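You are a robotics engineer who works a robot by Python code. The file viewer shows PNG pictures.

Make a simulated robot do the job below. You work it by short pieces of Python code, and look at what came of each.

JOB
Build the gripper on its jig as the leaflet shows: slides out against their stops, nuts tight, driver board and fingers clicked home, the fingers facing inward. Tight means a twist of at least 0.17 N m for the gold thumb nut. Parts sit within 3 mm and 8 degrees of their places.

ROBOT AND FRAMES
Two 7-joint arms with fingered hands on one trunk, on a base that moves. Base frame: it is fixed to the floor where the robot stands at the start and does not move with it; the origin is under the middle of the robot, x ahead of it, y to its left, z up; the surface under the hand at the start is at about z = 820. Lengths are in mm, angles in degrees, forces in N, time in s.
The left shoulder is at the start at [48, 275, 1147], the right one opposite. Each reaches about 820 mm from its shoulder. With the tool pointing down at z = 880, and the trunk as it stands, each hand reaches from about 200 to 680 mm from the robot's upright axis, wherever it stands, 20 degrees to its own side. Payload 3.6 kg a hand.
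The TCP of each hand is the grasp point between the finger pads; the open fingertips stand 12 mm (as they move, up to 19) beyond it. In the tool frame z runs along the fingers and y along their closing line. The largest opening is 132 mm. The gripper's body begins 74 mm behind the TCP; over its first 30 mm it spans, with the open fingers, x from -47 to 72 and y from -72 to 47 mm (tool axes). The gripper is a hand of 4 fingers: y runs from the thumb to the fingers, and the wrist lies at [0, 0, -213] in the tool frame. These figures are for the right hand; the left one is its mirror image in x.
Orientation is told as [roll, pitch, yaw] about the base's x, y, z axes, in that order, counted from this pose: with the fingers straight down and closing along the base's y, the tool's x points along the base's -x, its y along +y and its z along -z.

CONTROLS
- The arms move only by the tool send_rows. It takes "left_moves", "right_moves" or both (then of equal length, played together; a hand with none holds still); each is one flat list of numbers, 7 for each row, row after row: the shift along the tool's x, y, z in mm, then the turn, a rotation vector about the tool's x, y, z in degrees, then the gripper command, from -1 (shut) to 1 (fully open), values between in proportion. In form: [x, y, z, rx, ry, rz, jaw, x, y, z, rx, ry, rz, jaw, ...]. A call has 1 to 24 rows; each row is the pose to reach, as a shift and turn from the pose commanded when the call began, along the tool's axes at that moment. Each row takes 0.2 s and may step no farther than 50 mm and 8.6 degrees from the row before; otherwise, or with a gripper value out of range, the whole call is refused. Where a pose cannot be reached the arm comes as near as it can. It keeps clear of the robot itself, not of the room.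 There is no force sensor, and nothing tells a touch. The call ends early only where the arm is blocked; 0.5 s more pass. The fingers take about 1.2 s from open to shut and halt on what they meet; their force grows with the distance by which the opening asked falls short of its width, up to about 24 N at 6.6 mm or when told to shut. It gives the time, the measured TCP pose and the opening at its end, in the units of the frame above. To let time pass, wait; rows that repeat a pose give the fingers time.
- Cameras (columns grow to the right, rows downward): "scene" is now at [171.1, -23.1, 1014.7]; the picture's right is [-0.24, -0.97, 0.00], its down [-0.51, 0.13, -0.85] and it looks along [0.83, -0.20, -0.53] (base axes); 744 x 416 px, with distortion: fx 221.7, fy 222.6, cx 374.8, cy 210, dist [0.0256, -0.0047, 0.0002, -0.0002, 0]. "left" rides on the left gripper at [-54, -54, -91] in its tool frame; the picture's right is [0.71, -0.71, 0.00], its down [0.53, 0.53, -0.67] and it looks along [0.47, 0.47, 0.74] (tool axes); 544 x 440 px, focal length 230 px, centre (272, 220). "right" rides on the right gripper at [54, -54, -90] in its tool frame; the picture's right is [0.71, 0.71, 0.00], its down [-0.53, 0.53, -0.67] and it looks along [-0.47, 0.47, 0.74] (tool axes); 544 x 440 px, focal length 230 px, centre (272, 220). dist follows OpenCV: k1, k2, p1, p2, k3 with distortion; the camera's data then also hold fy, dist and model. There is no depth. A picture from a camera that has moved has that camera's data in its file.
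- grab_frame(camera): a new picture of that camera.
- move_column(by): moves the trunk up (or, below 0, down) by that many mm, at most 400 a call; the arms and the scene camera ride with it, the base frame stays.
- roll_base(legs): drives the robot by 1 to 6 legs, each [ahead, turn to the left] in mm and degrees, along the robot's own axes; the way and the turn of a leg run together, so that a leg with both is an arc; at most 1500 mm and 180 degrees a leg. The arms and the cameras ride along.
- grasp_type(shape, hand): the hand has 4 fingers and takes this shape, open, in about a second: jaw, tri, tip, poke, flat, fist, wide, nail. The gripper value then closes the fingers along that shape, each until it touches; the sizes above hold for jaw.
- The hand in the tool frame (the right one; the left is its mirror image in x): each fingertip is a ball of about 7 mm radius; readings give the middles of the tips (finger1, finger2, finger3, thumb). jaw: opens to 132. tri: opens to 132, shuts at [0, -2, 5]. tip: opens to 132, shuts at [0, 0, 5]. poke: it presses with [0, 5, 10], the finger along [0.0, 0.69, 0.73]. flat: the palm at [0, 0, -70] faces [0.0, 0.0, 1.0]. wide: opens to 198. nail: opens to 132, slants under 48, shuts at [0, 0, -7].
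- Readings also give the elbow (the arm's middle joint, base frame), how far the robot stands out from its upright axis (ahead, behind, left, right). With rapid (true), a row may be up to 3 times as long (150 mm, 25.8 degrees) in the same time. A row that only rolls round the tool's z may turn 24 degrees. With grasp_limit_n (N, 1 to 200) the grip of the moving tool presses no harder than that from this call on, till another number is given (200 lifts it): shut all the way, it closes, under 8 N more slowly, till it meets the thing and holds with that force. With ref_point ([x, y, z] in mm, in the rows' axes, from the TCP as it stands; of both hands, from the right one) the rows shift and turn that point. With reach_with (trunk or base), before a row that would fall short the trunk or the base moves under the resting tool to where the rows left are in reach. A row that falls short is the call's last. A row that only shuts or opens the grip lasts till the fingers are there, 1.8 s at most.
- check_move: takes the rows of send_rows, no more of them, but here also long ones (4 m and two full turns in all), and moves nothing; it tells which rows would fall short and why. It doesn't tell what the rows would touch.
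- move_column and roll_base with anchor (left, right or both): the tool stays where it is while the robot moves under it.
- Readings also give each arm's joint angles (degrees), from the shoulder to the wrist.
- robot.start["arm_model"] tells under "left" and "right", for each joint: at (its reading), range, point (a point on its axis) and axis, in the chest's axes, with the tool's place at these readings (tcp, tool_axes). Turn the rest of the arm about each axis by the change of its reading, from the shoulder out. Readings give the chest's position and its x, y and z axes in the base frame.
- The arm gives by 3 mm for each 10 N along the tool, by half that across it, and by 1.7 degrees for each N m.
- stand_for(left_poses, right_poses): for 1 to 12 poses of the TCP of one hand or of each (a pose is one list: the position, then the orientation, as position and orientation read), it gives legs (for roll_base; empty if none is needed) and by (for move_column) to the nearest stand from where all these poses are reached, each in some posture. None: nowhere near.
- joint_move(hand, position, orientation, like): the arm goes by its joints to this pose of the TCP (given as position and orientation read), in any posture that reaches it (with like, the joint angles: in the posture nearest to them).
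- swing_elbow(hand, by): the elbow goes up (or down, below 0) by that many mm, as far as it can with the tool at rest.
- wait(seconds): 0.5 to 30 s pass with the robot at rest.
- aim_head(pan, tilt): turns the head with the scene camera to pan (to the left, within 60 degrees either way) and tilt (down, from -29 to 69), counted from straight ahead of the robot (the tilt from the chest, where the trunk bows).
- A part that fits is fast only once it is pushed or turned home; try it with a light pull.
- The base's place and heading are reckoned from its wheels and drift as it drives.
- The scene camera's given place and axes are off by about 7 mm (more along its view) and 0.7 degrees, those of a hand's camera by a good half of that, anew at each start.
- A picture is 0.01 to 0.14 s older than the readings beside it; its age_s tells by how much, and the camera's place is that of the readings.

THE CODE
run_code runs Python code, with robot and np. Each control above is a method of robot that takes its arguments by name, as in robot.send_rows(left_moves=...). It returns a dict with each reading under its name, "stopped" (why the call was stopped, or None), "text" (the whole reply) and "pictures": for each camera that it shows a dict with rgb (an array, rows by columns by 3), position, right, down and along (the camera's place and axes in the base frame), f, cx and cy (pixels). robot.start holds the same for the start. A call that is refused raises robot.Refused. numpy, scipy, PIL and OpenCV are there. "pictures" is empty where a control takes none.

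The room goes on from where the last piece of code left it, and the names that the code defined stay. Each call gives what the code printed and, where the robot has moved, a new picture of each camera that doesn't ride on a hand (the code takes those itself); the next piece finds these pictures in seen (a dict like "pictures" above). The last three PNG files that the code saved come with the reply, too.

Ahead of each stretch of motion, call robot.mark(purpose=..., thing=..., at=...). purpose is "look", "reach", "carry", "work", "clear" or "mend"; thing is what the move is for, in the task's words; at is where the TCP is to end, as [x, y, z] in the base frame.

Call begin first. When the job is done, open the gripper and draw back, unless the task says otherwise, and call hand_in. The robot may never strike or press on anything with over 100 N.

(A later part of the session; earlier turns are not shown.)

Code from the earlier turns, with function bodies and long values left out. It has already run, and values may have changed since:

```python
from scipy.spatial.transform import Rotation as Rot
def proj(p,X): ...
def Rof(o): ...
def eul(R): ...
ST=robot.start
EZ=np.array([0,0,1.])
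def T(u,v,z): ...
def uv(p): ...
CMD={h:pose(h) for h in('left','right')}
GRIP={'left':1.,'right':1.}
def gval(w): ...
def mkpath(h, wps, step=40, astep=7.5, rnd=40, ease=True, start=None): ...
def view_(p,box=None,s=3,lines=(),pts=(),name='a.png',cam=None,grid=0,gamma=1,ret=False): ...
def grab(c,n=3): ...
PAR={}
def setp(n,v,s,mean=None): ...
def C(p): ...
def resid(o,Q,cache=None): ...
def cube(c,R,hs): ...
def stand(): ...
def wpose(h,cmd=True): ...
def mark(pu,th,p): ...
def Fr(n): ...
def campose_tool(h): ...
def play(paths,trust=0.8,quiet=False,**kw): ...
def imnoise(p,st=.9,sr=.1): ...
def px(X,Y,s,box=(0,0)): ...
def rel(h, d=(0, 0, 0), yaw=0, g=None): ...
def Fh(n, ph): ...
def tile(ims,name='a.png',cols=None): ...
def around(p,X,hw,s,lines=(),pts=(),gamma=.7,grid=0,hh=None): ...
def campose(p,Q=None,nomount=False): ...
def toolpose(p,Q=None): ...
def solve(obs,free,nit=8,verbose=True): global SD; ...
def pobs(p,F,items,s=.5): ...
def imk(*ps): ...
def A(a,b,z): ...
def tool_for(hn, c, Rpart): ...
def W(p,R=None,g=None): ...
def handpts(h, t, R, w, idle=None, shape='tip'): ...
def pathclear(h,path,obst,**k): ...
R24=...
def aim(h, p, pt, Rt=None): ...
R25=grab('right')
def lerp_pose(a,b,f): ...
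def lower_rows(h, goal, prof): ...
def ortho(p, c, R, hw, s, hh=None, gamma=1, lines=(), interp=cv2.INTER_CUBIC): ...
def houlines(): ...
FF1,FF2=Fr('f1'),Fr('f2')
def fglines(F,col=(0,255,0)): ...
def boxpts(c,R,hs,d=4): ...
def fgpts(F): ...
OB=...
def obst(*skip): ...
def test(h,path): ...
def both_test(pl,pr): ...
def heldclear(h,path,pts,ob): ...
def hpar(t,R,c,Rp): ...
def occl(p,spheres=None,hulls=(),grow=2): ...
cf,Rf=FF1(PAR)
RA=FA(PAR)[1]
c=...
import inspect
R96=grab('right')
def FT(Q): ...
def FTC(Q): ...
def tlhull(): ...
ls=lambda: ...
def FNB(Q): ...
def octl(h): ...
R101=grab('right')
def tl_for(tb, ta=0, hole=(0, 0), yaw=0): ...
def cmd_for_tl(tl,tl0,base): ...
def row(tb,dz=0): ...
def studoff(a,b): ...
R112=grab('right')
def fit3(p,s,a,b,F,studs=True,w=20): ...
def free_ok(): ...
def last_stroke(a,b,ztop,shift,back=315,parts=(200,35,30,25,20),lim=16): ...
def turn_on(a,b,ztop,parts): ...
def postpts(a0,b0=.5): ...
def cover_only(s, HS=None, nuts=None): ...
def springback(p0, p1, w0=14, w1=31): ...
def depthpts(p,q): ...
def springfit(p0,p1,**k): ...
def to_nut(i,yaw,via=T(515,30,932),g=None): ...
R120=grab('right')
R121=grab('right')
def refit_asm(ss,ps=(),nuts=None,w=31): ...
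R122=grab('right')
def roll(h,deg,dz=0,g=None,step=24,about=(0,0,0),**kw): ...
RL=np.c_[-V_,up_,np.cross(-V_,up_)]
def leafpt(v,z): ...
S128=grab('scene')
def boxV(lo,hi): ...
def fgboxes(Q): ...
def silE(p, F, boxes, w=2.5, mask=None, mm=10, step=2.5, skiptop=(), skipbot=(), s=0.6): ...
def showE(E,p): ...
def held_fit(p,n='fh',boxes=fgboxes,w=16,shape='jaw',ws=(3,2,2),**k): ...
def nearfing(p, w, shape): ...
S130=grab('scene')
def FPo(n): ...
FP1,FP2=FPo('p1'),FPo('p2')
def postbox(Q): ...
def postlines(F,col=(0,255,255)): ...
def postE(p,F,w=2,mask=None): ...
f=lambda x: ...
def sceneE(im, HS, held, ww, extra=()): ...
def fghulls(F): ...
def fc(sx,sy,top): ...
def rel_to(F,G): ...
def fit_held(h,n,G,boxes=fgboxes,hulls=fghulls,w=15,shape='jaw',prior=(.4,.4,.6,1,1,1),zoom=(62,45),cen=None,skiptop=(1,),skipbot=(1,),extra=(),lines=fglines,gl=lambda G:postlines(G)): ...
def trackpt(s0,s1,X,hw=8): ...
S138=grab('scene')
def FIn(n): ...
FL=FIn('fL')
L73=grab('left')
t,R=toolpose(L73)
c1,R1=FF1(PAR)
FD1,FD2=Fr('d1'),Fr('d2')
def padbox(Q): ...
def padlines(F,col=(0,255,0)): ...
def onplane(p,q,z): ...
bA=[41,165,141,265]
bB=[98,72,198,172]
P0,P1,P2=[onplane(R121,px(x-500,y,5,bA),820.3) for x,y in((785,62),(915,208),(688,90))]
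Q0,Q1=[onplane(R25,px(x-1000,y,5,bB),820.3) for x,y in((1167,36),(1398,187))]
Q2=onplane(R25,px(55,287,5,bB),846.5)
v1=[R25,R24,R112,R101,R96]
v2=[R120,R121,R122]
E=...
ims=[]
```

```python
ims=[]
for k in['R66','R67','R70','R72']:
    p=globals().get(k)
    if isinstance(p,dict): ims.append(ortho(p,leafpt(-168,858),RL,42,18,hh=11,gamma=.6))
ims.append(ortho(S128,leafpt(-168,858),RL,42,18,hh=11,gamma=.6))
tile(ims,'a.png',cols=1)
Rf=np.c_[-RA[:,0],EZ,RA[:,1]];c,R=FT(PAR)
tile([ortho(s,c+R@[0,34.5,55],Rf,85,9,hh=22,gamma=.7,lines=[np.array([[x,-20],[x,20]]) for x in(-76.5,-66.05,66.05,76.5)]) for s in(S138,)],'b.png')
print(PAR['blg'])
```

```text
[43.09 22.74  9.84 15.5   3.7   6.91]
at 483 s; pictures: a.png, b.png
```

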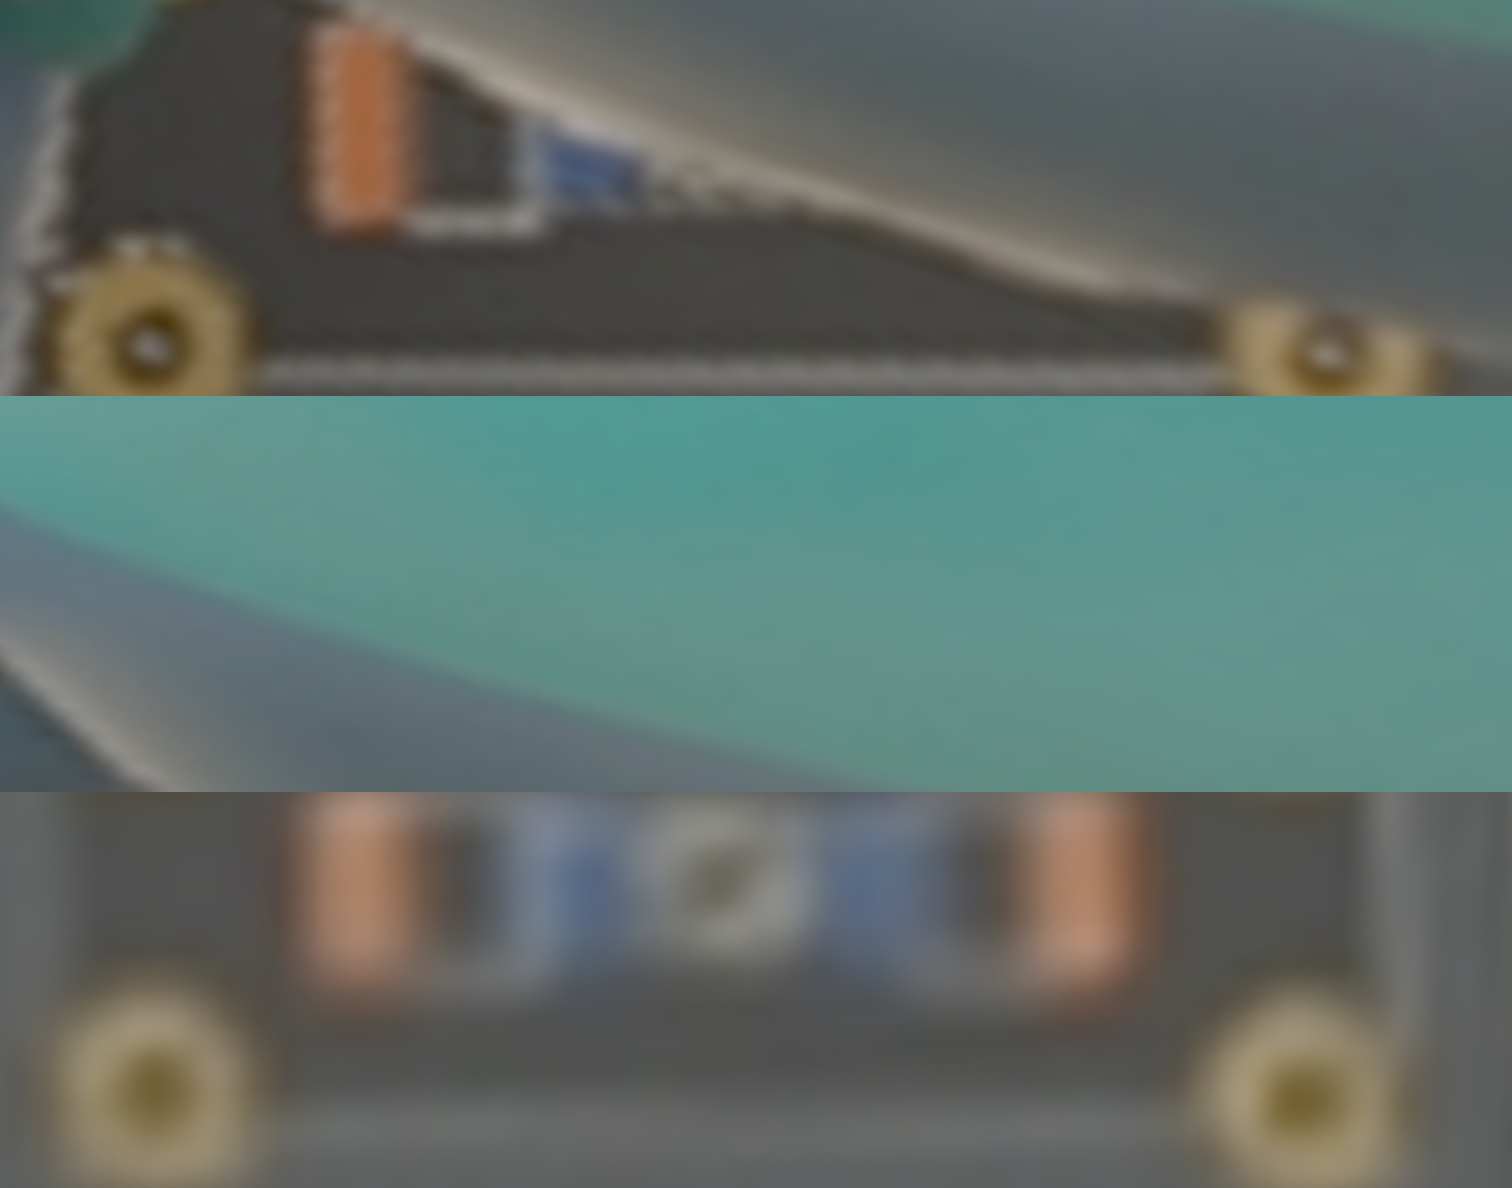

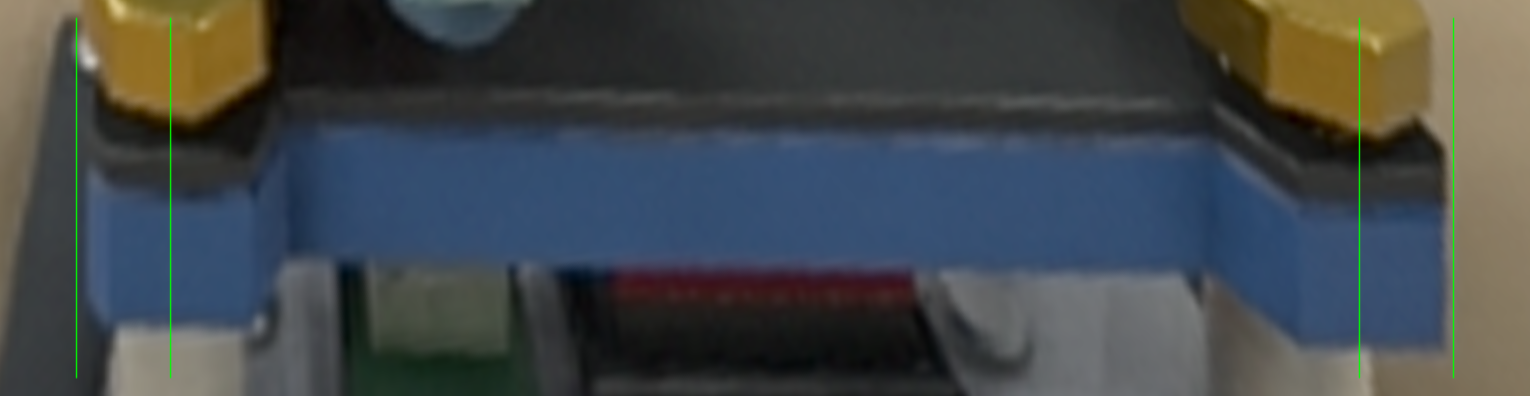

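```python
t0,R0w=wpose('right');cd,Rd2=FD2(PAR);Rp2=Rof([0,0,70.5]);dn=RA@np.array([-1.,.6,0])
rows=[W(t0+dn*1+8*EZ,R0w,gval(31)),W(t0+dn*2.5+24*EZ,R0w,gval(38)),W(t0+dn*3+46*EZ,R0w,gval(40))]
g0=GRIP['right'];GRIP['right']=gval(40)
pr=rows+mkpath('right',[W(t0+dn*3+76*EZ,R0w),W(T(535,100,992),R0w),W(cd+T(30,70,105),Rp2),W(cd+44*EZ,Rp2)],step=45,rnd=35,start=rows[-1][:2]);GRIP['right']=g0
print(len(pr),pathclear('right',pr,obst(),shape='jaw'))
gl=aim('left',L73,c1+17*EZ,Rof([0,0,74.95]));p0=CMD['left'][0];gw=gval(42)
def lrow(f,h,g): p=p0+(gl[0]-p0)*f;p[2]=gl[0][2]+h;return (p,gl[1],g)
pl=[lrow(.4,62,gval(36)),lrow(.9,57,gw),lrow(1,42,gw),lrow(1,24,gw),lrow(1,9,gw),lrow(1,0,gw)]
print(pathclear('left',pl,obst()),both_test(pl,pr))
assert pathclear('right',pr,obst(),shape='jaw').min()>1.5
mark('reach','orange finger',c1+17*EZ)
pl=pl+[pl[-1]]*(len(pr)-len(pl))
play({'left':pl,'right':pr},trust=0);print(ST['left_fingertips'],ST['right_fingertips'])
```

```text
16 [  3.8   9.4  10.2  19.9  19.9  49.3  61.7  60.2  81.8 113.8 103.5  92.   79.8  48.2  20.1  14.3]
[14.9 11.7  9.2  9.1  9.1  9.4] ['every row is in reach']
left t 486.3 uvz [613.2 456.7 837.4] eul [ 0.  -0.1 74.8] err(uvz) cam [ 1.  -1.   0.4] read [ 0.7 -0.1  0.5] [ 0.1 -0.  -0.2] w 41.5 q [  61   64  -69  119 -103   82   78]
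right t 486.3 uvz [ 437.1 -242.7  863.9] eul [-0.1 -0.  70.7] err(uvz) cam [-1.8 -2.1 -0.4] read [-0.1 -1.8 -0.8] [ 0.  -0.1  0.2] w 41.1 q [ 39 110 -63 133 -92  58  32]
[[-96.0, -0.2, -8.9], [0.7, 28.2, 6.2], [96.1, -0.1, -9.9], [0.2, -28.1, 4.5]] [[27.0, 0.0, 5.0], [0.3, 26.3, 5.4], [-26.8, 0.0, 5.4], [0.0, -27.2, 5.9]]
at 486 s; pictures: scene
```

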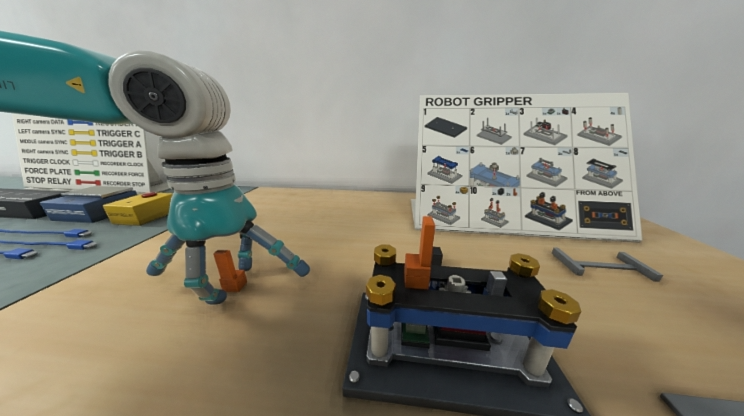

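```python
L74=grab('left');R139=grab('right');S139=grab('scene')
for p in(L74,R139,S139): imnoise(p,1.2)
for w in(4,2.5,2):
    E=silE(L73,FF1,fgboxes,2,occl(L73,handpts('left',*toolpose(L73),27)[:-5],(),1),skiptop=(1,),skipbot=(1,))
    E1=silE(L74,FF1,fgboxes,w,nearfing(L74,42,'tip'),skiptop=(1,),skipbot=(1,));solve(E+E1,['f1']+imk(L73,L74),verbose=False)
t,R=toolpose(L74);c1,Rf1=FF1(PAR);print(PAR['f1'],PAR[imk(L74)[0]],'in tool',R.T@(c1-t),[len(e.U) for e in E1])
setp('d2',PAR['d2'],[1.5,1.5,.05,2])
for w in(8,4,2):
    E2=silE(R139,FD2,padbox,w,nearfing(R139,41,'jaw'),mm=15);solve(E2,['d2']+imk(R139),verbose=False)
t,R=toolpose(R139);print(PAR['d2'],PAR[imk(R139)[0]],'in tool',R.T@(FD2(PAR)[0]-t))
tile([around(L74,c1+30*EZ,90,4.2,lines=fglines(FF1),pts=showE(E1,L74)),around(R139,FD2(PAR)[0]+14*EZ,60,6.3,lines=padlines(FD2),pts=showE(E2,R139))],'a.png')
refit_asm([S139])
for w in(2.5,2):
    E3=silE(S139,FL,fgboxes,w,None,mm=8,skiptop=(1,),skipbot=(1,));E4=postE(S139,FP2,w);setp('p2',[-34,-.5,73.55,0],[1.5,.7,.15,1]);setp('fL',PAR['fL'],[.5,.3,.3,1,.5,.7]);solve(E3+E4,['fL','p2'],verbose=w==2)
tile([around(S139,A(0,0,80),75,10,lines=fglines(FL)+postlines(FP2),pts=showE(E3+E4,S139),hh=50)],'b.png')
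```

```text
[730.7  219.37 820.27 165.1 ] [-2.27 -0.12 -0.5  -0.06  0.   -0.01] in tool [-0.26 -0.5  16.69] [34, 26]
[ 328.3  -375.24  820.3  -109.27] [ 1.12 -0.65  0.83 -0.02 -0.02 -0.01] in tool [-2.66  1.61 44.45]
tl [ 0.59  0.21  0.   -0.46 -0.   -0.  ] [0.31 0.26 0.02 0.22 0.01 0.01]
fL [ 36.05   0.11  61.28 181.79   0.34  -0.25] +- [0.13 0.25 0.22 0.52 0.48 0.24]
p2 [-33.97  -1.7   73.63   0.07] +- [0.22 0.4  0.15 0.98]
at 486 s; pictures: a.png, b.png
```

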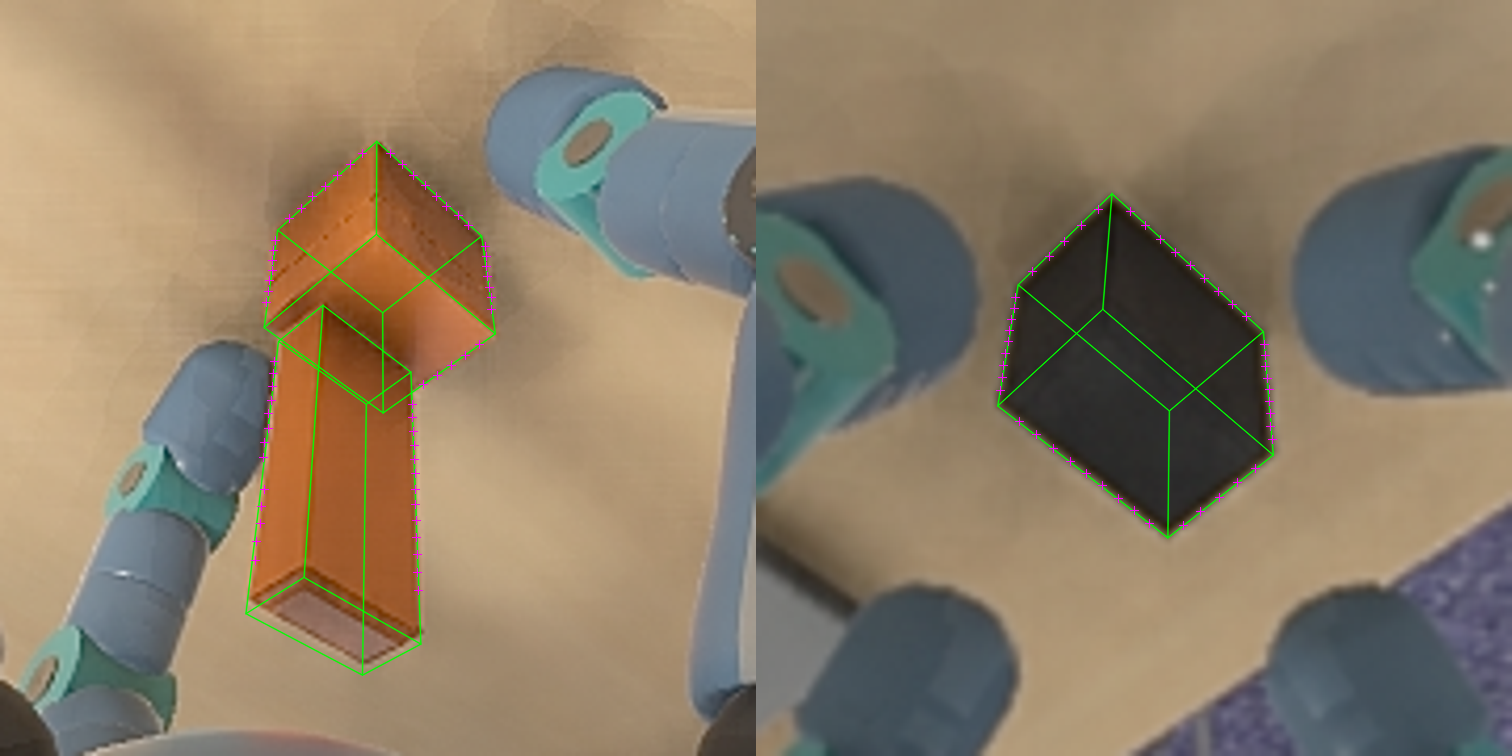

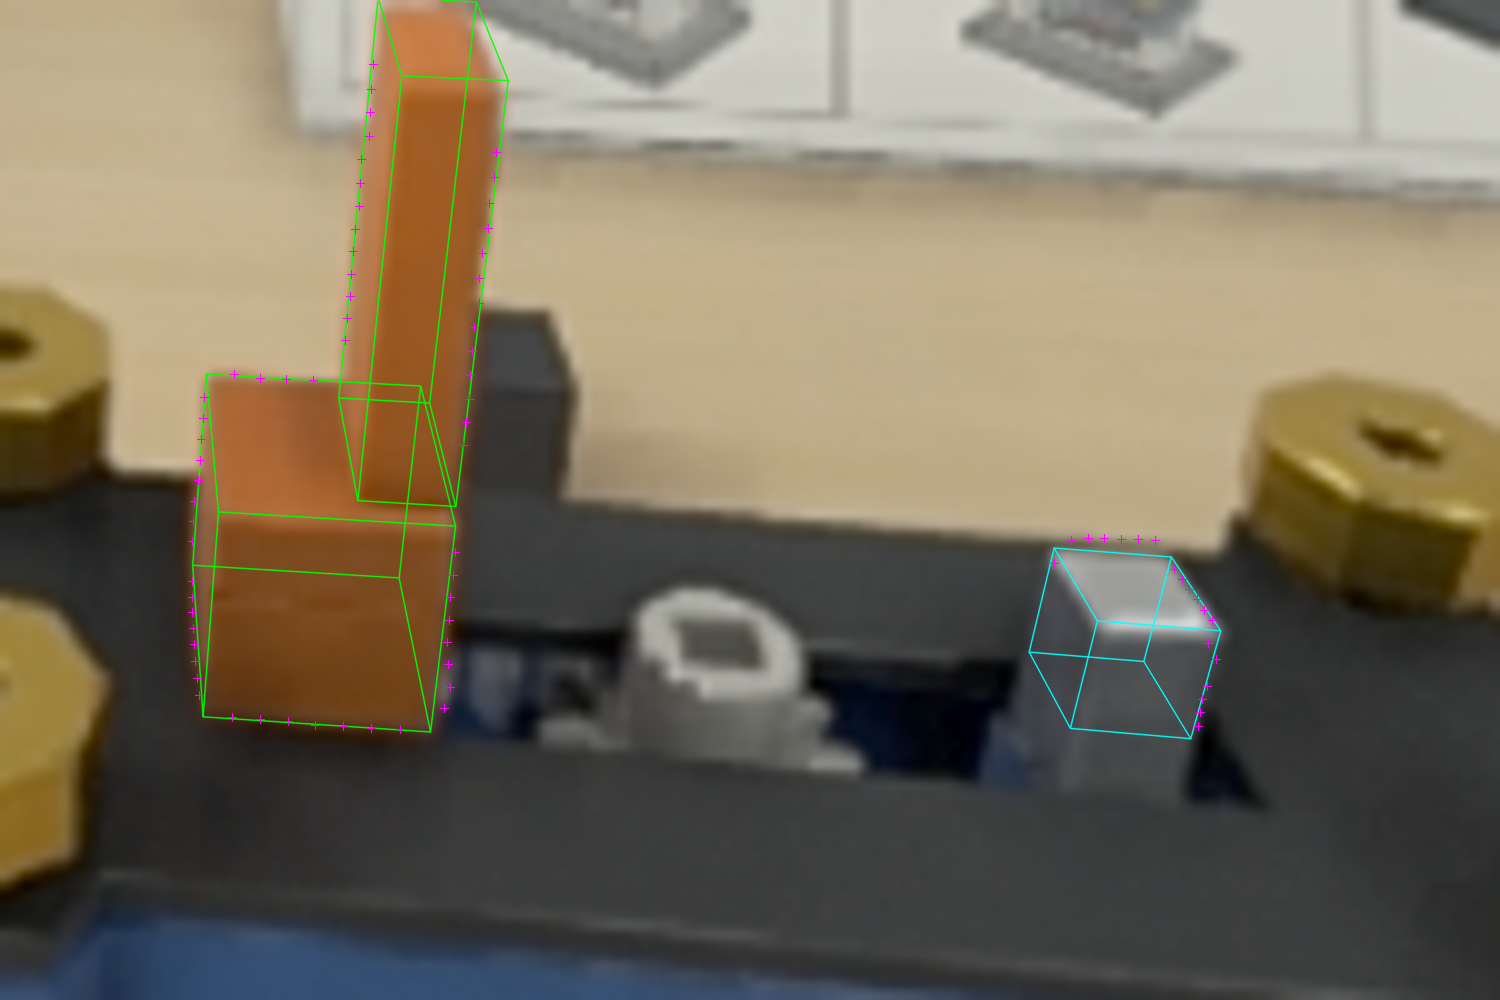

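```python
OB['fL']=fgpts(FL);setp('p2',[-33.7,-.8,73.55,0],[1,1,.2,1]);OB['post2']=postpts(-33.7,-.8)
dd=toolpose(L74)[1]@np.array([-.2,-.4,-.3])
play({'left':[rel('left',dd,g=-1)]},trust=0,grasp_limit_n=16);print(ST['left_fingertips'])
```

```text
left t 487.8 uvz [613.3 456.8 837.5] eul [-0.  -0.1 74.8] err(uvz) cam [ 0.7 -1.1  0.2] read [ 0.5 -0.2  0.2] [ 0.1 -0.1 -0.2] w 15.7 q [  61   64  -69  119 -103   82   78]
[[-92.1, -0.2, -5.9], [-0.3, 13.2, 5.1], [92.6, 0.1, -7.0], [-0.3, -14.1, 5.3]]
at 488 s; pictures: scene
```

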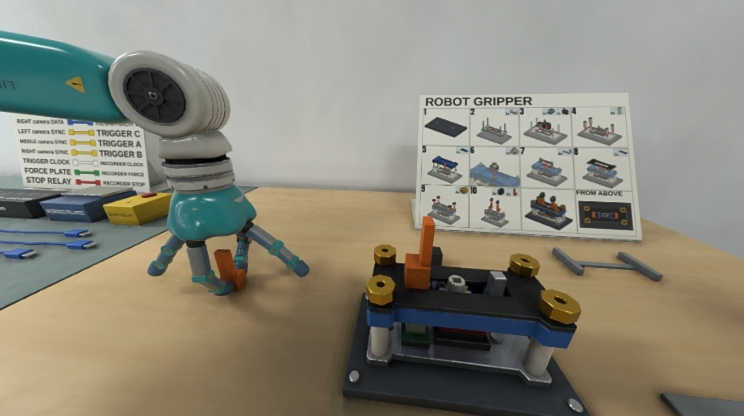

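```python
L75=grab('left');imnoise(L75);t,R=toolpose(L74);v=hpar(t,R,c1,Rf1);v[:3]=[0,0,17];print(v);setp('gh',v,[1,.7,.8,3,2,1.5]);G=Fh('gh',L75)
E=held_fit(L75,'gh',w=15,shape='tip',skiptop=(1,),skipbot=(1,))
tile([around(L75,G(PAR)[0]+30*EZ,90,4.5,lines=fglines(G),pts=showE(E,L75))],'a.png')
cp,Rp=FP2(PAR);tt,Rt=tool_for('gh',cp+7.5*EZ,Rp);t0,R0w=wpose('left');print(eul(Rt),uv(tt))
y0,y1=eul(R0w)[2],eul(Rt)[2];f=lambda x:Rof([0,0,y0+(y1-y0)*x])
pl=mkpath('left',[W(t0+T(0,-4,40),f(.03)),W(T(590,345,985),f(.55)),W(T(560,215,1000),f(.95)),W(tt+T(0,0,58),Rt),W(tt,Rt)],step=36,astep=8.3,rnd=35)
del OB['f1'];t,R=toolpose(L75);HPL=(fgpts(G)[:,:3]-t)@R
print(len(pl),test('left',pl),pathclear('left',pl,obst()),heldclear('left',pl,HPL,obst()))
```

```text
[ 0.    0.   17.   90.34  0.01  0.02]
[-0.36 -0.73 16.26 90.08  0.64  0.  ] [0.22 0.28 0.39 1.07 0.7  0.55] [22, 26]
[ -0.64  -0.   -20.85] [551.82 151.67 936.46]
16 every row is in reach [95.8 82.  64.5 50.9 50.  54.  59.1 61.6 53.7 49.4 32.  24.1 25.6 40.  22.2 11.7] [185.4 174.7 157.6 138.1 120.2 103.9  91.2  79.   67.   50.3  27.2  20.6  23.1  44.   25.1   9.1]
at 488 s; pictures: scene, a.png
```

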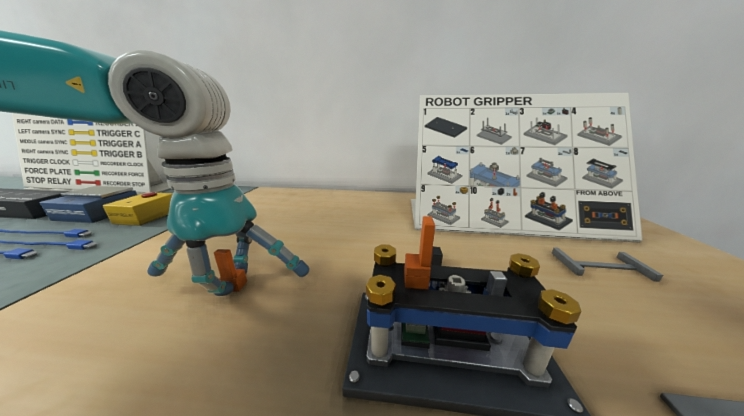

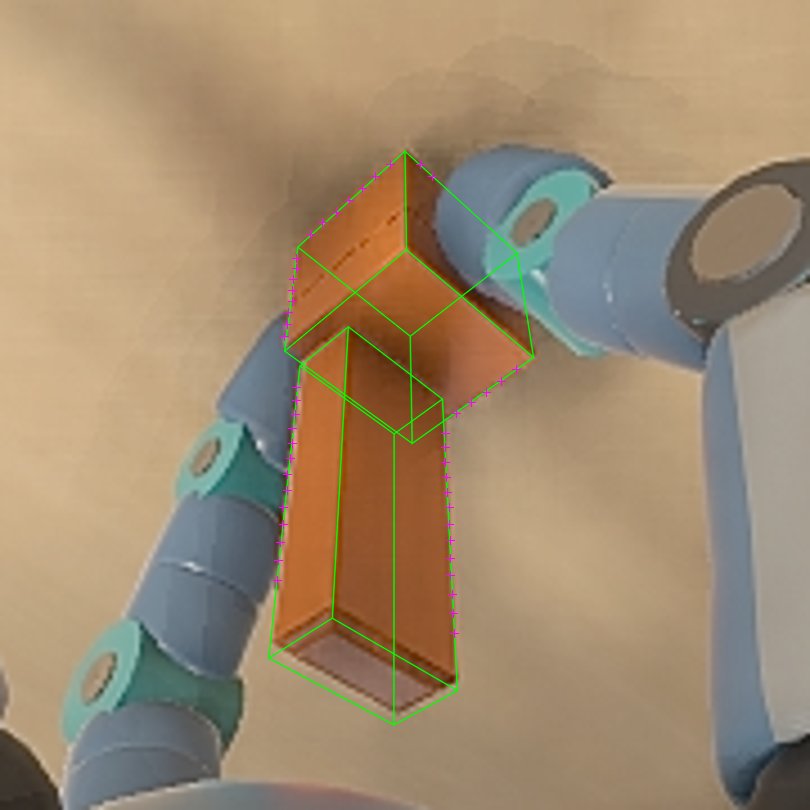

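```python
gr=aim('right',R139,FD2(PAR)[0]+20*EZ,Rof([0,0,70.7]))
pr=lower_rows('right',gr,[(.8,17),(1,9),(1,3),(1,0)]);pr=pr+[pr[-1]]*(len(pl)-len(pr))
print(both_test(pl,pr))
mark('carry','orange finger',tt-20*EZ)
play({'left':pl,'right':pr});print(ST['left_fingertips'])
```

```text
['every row is in reach']
left t 491.5 uvz [553.1 152.2 936.8] eul [ -0.7  -0.2 -20.5] err(uvz) cam [1.3 0.5 0.4] read [0.4 1.1 1.2] [-0.2 -0.2  0.4] w 15.0 q [ 89  15 -70  96 -93  92  12]
right t 491.5 uvz [ 437.2 -238.3  838.4] eul [-0.1  0.1 70.6] err(uvz) cam [-0.1 -0.3 -1.5] read [ 0.4 -0.5 -0.4] [-0.2 -0.2  0. ] w 41.1 q [ 36 107 -65 132 -98  56  35]
[[-75.6, 0.4, 4.5], [-0.3, 13.2, 5.1], [77.0, 0.0, 3.2], [-0.3, -14.1, 5.3]]
at 492 s; pictures: scene
```

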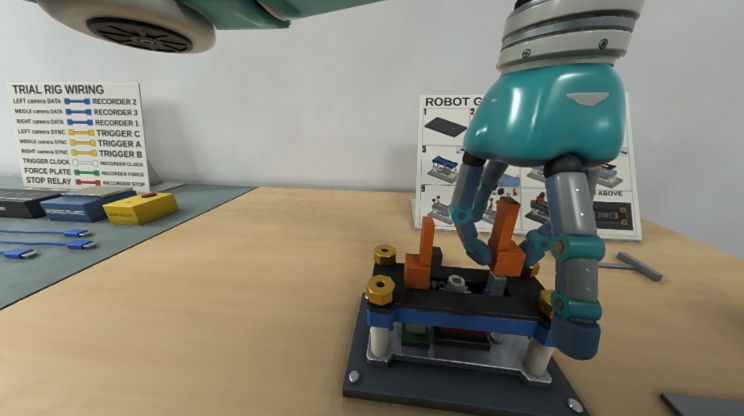

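```python
def handT(h,p,w):
    return handpts(h,*toolpose(p),w,idle=((92,-6),),shape='tip')
L76,S140,G=fit_held('left','gh',FP2,shape='tip',prior=(.7,.5,.6,1.5,2,1.5),extra=fghulls(FL),cen=6)
```

```text
gh [-0.61 -0.71 16.07 90.29  0.5  -0.26] rel (array([-0.29, -1.34,  6.81]), array([-0.7,  0.3,  0.5])) in asm [-33.99  -2.14  80.36] [[-1.0, -0.4, -1.0], [0.7, -0.8, 0.4]] [22, 27, 27, 23]
at 492 s; pictures: a.png
```

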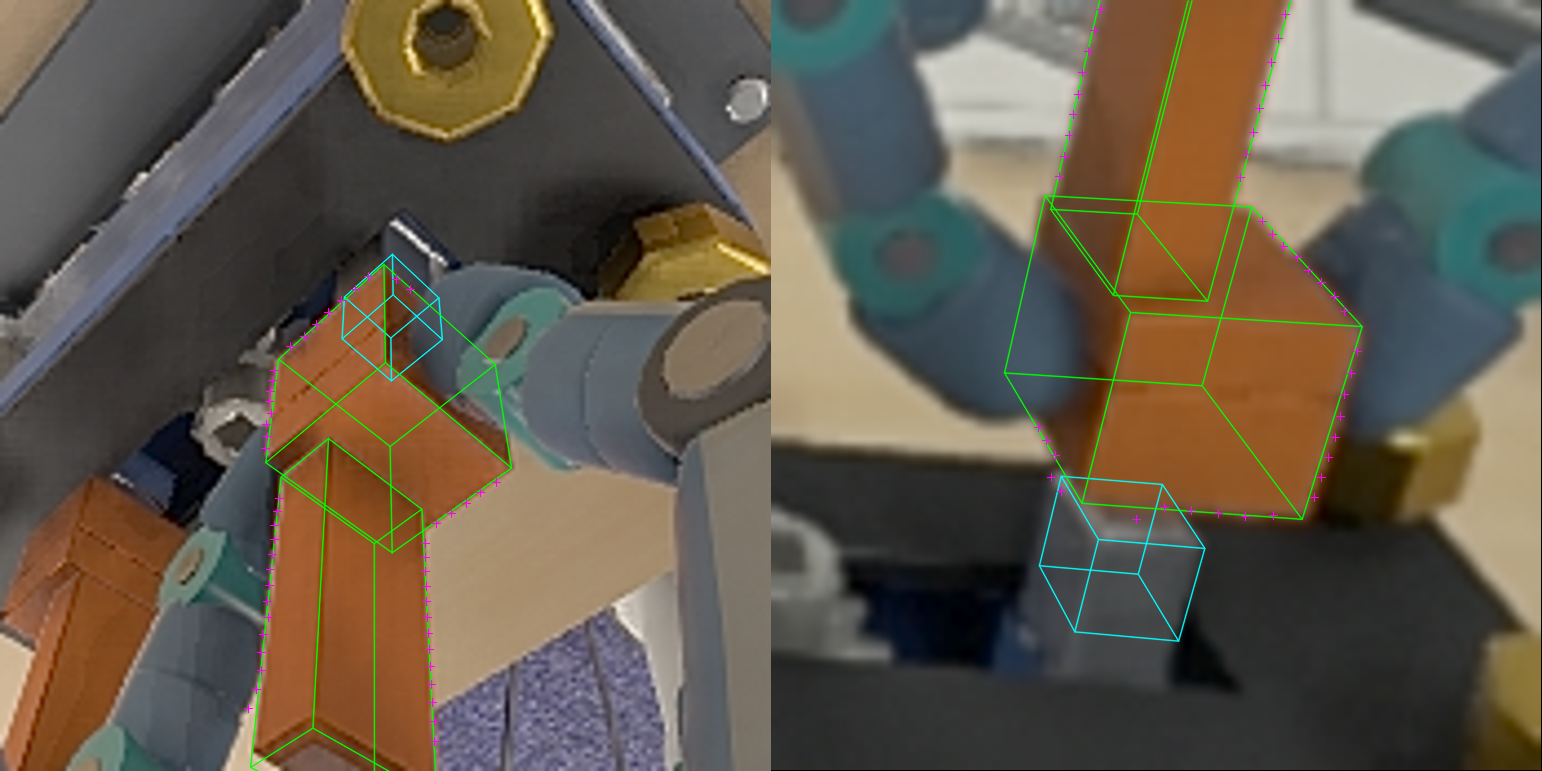

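```python
cp,Rp=FP2(PAR);c_,R_=G(PAR);t,R=toolpose(L76)
D=Rp@R_.T;D=Rot.from_rotvec(.7*Rot.from_matrix(D).as_rotvec()).as_matrix();goal=aim('left',L76,cp+RA@[0,.2,0]-5*EZ+D@(t-c_),D@R)
pl=lower_rows('left',goal,[(1,8.5),(1,6),(1,4),(1,2),(1,0)])
play({'left':pl},trust=0);print(ST['left_fingertips'])
```

```text
left t 492.8 uvz [550.2 150.3 927.7] eul [ -0.4   0.3 -21. ] err(uvz) cam [-0.6 -1.8  2.9] read [-0.4 -1.8  3.5] [ 0.  -0.2  0.1] w 15.1 q [ 88  15 -71  96 -94  92  11]
[[-75.4, -0.7, 4.4], [-1.1, 11.0, 3.9], [75.9, 0.0, 4.4], [-0.2, -11.6, 4.4]]
at 493 s; pictures: scene
```

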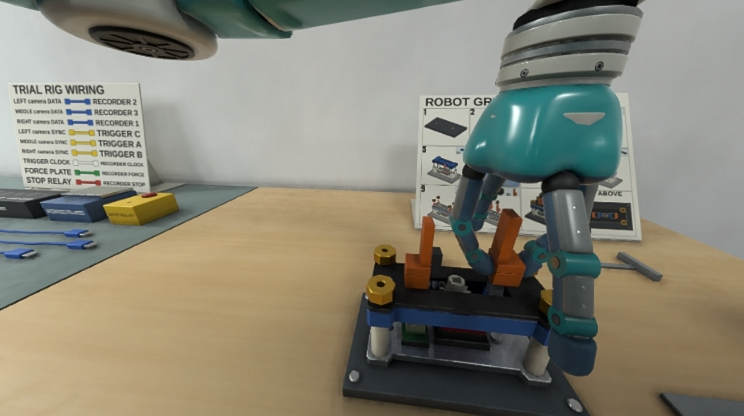

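```python
L77,S141,G=fit_held('left','gh',FP2,shape='tip',prior=(.7,.5,.8,2,2.5,1.5),extra=fghulls(FL),cen=6)
```

```text
gh [-0.78 -0.96 16.74 90.04  1.9  -2.37] rel (array([-1.26,  0.71, -1.32]), array([-2.2, -1.5, -0.2])) in asm [-34.96  -0.09  72.23] [[0.4, 0.2, 0.6], [0.6, -0.7, 0.6]] [14, 23, 25, 24]
at 493 s; pictures: a.png
```

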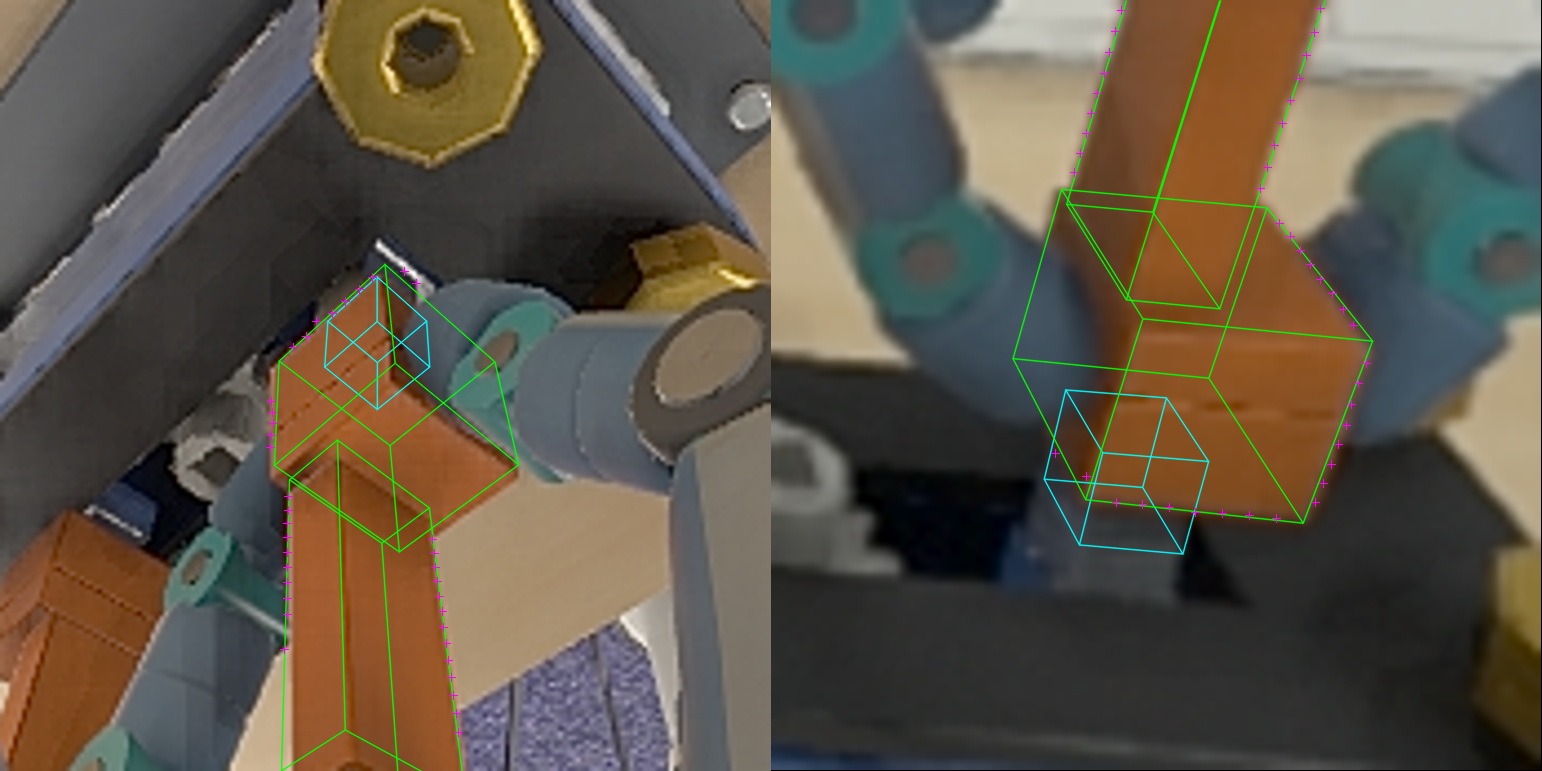

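```python
q=proj(C(L77),G(PAR)[0]+22*EZ)[0];b1=[int(q[0])-60,int(q[1])-75,int(q[0])+60,int(q[1])+100];q=proj(C(S141),G(PAR)[0]+22*EZ)[0];b2=[int(q[0])-38,int(q[1])-50,int(q[0])+38,int(q[1])+50];print(b1,b2)
tile([view_(L77,b1,6,gamma=.7,ret=True),view_(S141,b2,10.5,gamma=.7,ret=True)],'a.png')
```

```text
[213, 136, 333, 311] [467, 204, 543, 304]
at 493 s; pictures: a.png
```

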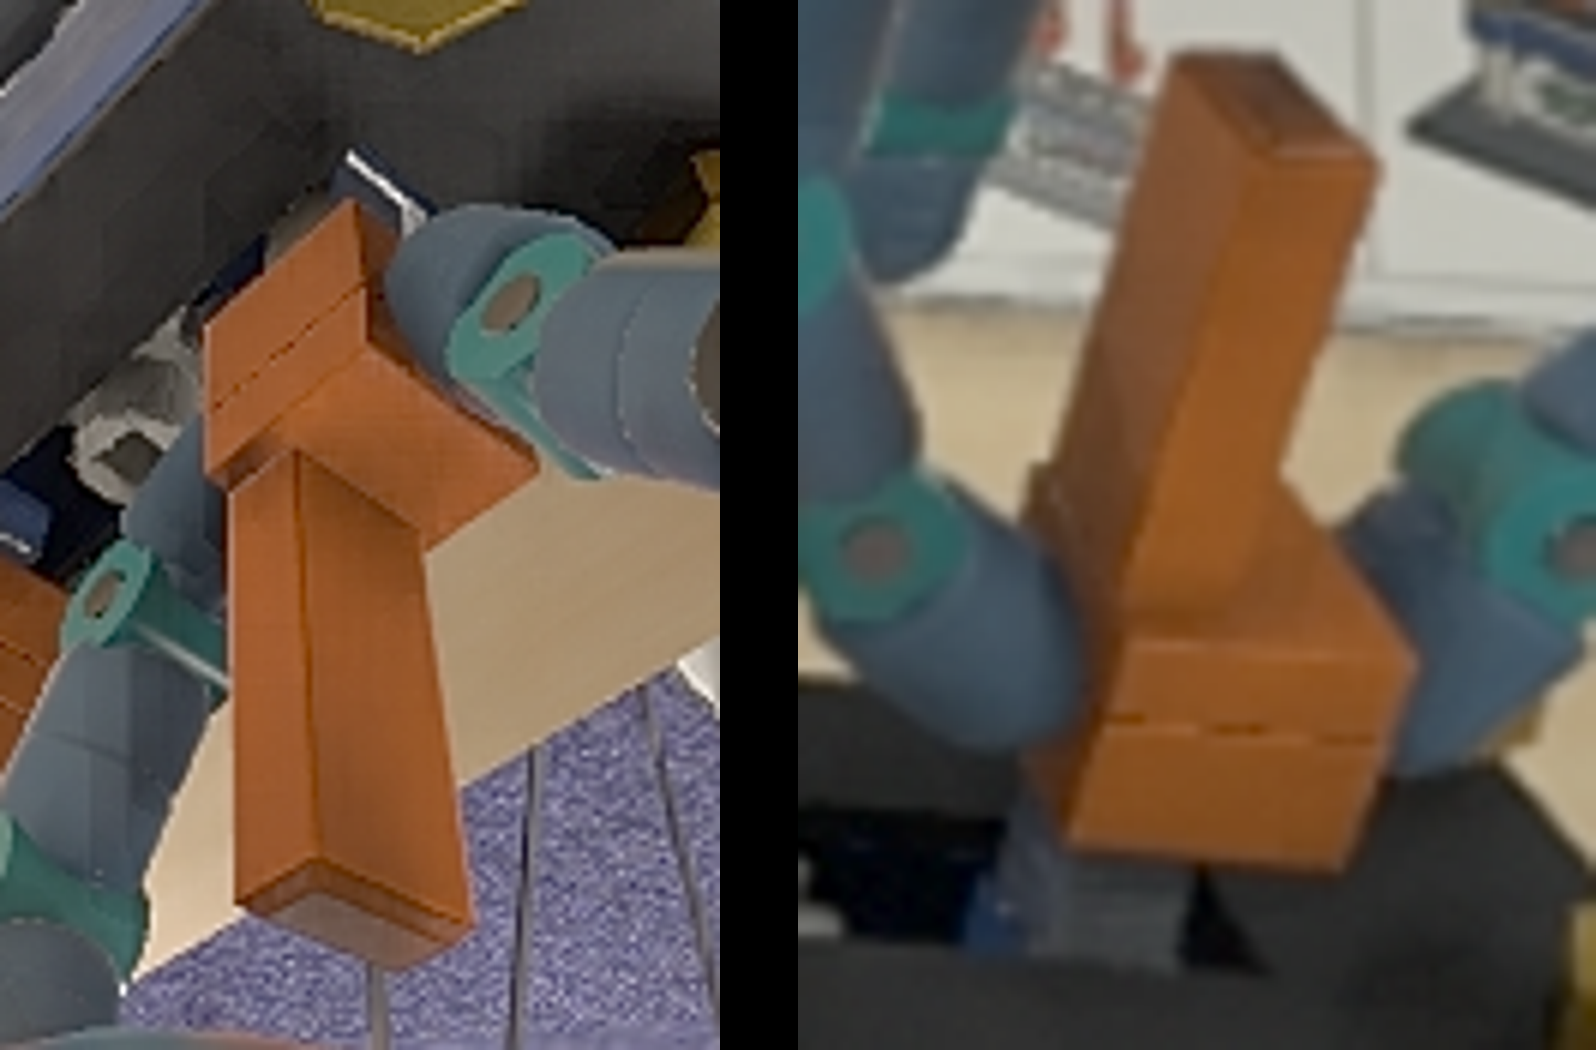

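```python
setp('hc',[58.3],[1])
def fb(ix,sy,top): return lambda Q:[Q['fg'][3+ix],sy*Q['fg'][5],Q['hc'][0] if top else Q['fg'][2]]
PT=pobs(L77,G,[(k,px(x,y,6,b1)) for k,x,y in[(fc(-1,-1,0),353,197),(fc(-1,-1,1),368,345),(fc(1,-1,0),204,325),(fc(1,-1,1),207,473),(fc(-1,1,1),541,466),(fb(0,-1,0),297,450),(fb(0,-1,1),316,856),(fb(1,-1,1),235,903),(fb(0,1,1),474,926)]],.4)
PT+=pobs(S141,G,[(k,px(x-798,y,10.5,b2)) for k,x,y in[(fc(1,1,0),1068,848),(fc(-1,1,0),1342,872),(fc(1,1,1),1130,642),(fc(-1,1,1),1416,660),(fc(1,-1,1),1033,466),(fb(0,1,1),1378,172),(fb(1,1,1),1252,160),(fb(1,-1,1),1166,65)]],.5)
setp('gh',PAR['gh'],[1.5,1.5,1.5,4,6,6]);setp('fg',PAR['fg'],[.25,.25,.4,.25,.25,.2,.3]);HS=handpts('left',*toolpose(L77),12)
E0=sceneE(L77,HS,fghulls(G),2,fghulls(FL))+sceneE(S141,HS,fghulls(G),2,fghulls(FL))
solve(E0+PT,['gh','fg','hc']+imk(L77,S141));print(rel_to(G,FP2),rel_to(G,FT),[np.round(resid(x,PAR),1).tolist() for x in PT])
print('tool in asm',rel_to(lambda Q:toolpose(L77),FT)[0],rel_to(lambda Q:toolpose(L76),FT)[0])
pl_=fglines(G)+postlines(FP2)
tile([view_(L77,b1,6,gamma=.7,ret=True,lines=pl_,cam=C(L77)),view_(S141,b2,10.5,gamma=.7,ret=True,lines=pl_,cam=C(S141))],'a.png')
```

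```text
gh [-0.66 -0.54 15.88 90.9  -0.15 -5.79] +- [0.23 0.21 0.4  0.45 0.31 0.31]
fg [ 9.82 10.66 20.92  2.12 10.12  7.68 60.85] +- [0.1  0.12 0.24 0.17 0.18 0.11 0.3 ]
hc [59.88] +- [0.27]
(array([-0.86,  0.86, -0.49]), array([-5.7,  0.6,  0.6])) (array([-34.56,   0.06,  73.06]), array([-5.7,  0.6,  0.6])) [[-0.1, -0.2], [0.3, -0.1], [1.1, -0.0], [0.3, 0.7], [-0.0, 0.6], [-0.3, -0.9], [0.1, -0.0], [0.1, 0.1], [-0.2, -0.3], [-0.1, 0.2], [-0.6, -0.3], [0.2, 0.0], [0.1, -0.0], [-0.4, -0.2], [0.1, -0.2], [-0.0, 0.5], [-0.6, -0.6]]
tool in asm [-33.91   0.68  88.94] [-33.08  -1.4   96.42]
at 493 s; pictures: a.png
```

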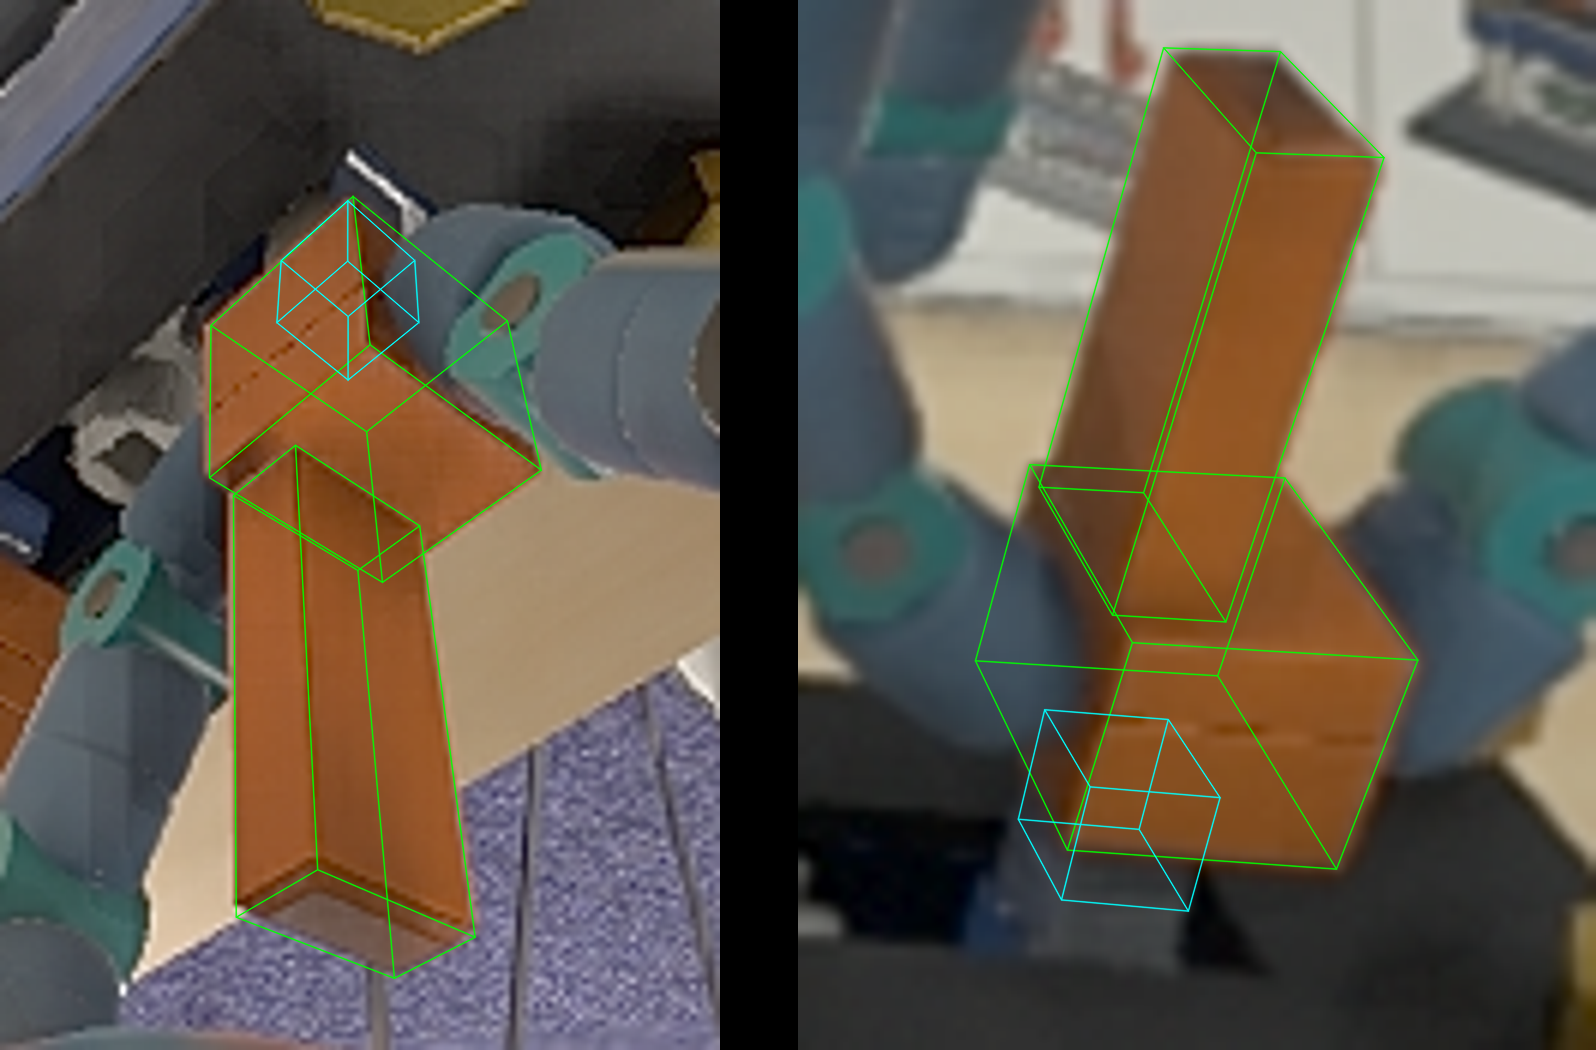

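```python
mark('mend','orange finger',A(-33.7,-.8,91))
cp,Rp=FP2(PAR);c_,R_=G(PAR);t,R=toolpose(L77);D=Rp@R_.T
err=stand()[0]@(campose_tool('left')[0]-CMD['left'][0]);print(uv(err))
tgt=cp+2.0*EZ+D@(t-c_);goal=aim('left',L77,tgt,D@R);goal=(goal[0]+stand()[0].T@np.array([0,0,3.1]),goal[1])
print(uv(goal[0]-CMD['left'][0]),eul(stand()[0]@goal[1]))
p0,R0_=CMD['left'];mid=lerp_pose(CMD['left'],goal,.2);mp=mid[0].copy();mp[2]=goal[0][2]
pl=[(mp,mid[1],-1),(goal[0],goal[1],-1)];print(pathclear('left',[(a,b,gval(14)) for a,b,_ in pl],obst('post2')))
play({'left':pl},trust=0);print(ST['left_fingertips'])
```

```text
[-0.58 -1.78  2.88]
[2.44 0.67 5.58] [  0.04   6.11 -21.75]
[5.8 5.9]
left t 493.6 uvz [554.1 151.4 929.5] eul [ -0.1   6.2 -22. ] err(uvz) cam [ 0.9 -1.4 -0.9] read [-0.6 -0.2  1.1] [-0.1  0.2 -0.2] w 15.2 q [ 88  14 -69  91 -89  93   6]
[[-75.4, -0.7, 4.4], [-0.2, 11.9, 4.0], [75.9, 0.0, 4.4], [-0.2, -11.6, 4.4]]
at 494 s; pictures: scene
```

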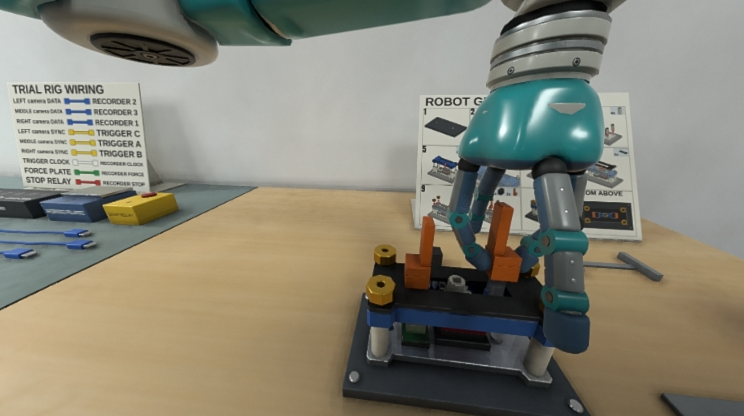

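```python
def fgboxes(Q):
    bx_,by,bh,x0,x1,w,H=Q['fg'];return [([-bx_,-by,0],[bx_,by,bh]),([x0,-w,bh],[x1,w,H-1.5])]
L78,S142,G=fit_held('left','gh',FP2,shape='tip',prior=(.4,.4,.6,1,1,1.5),extra=fghulls(FL),cen=6)
```

```text
gh [-0.6  -0.43 15.67 90.57 -0.7  -2.44] rel (array([ 0.81, -1.14,  1.07]), array([ 3.6,  0.7, -0.5])) in asm [-32.89  -1.94  74.62] [[0.2, 0.5, 0.1], [1.0, -0.4, 0.3]] [22, 14, 26, 23]
at 494 s; pictures: a.png
```

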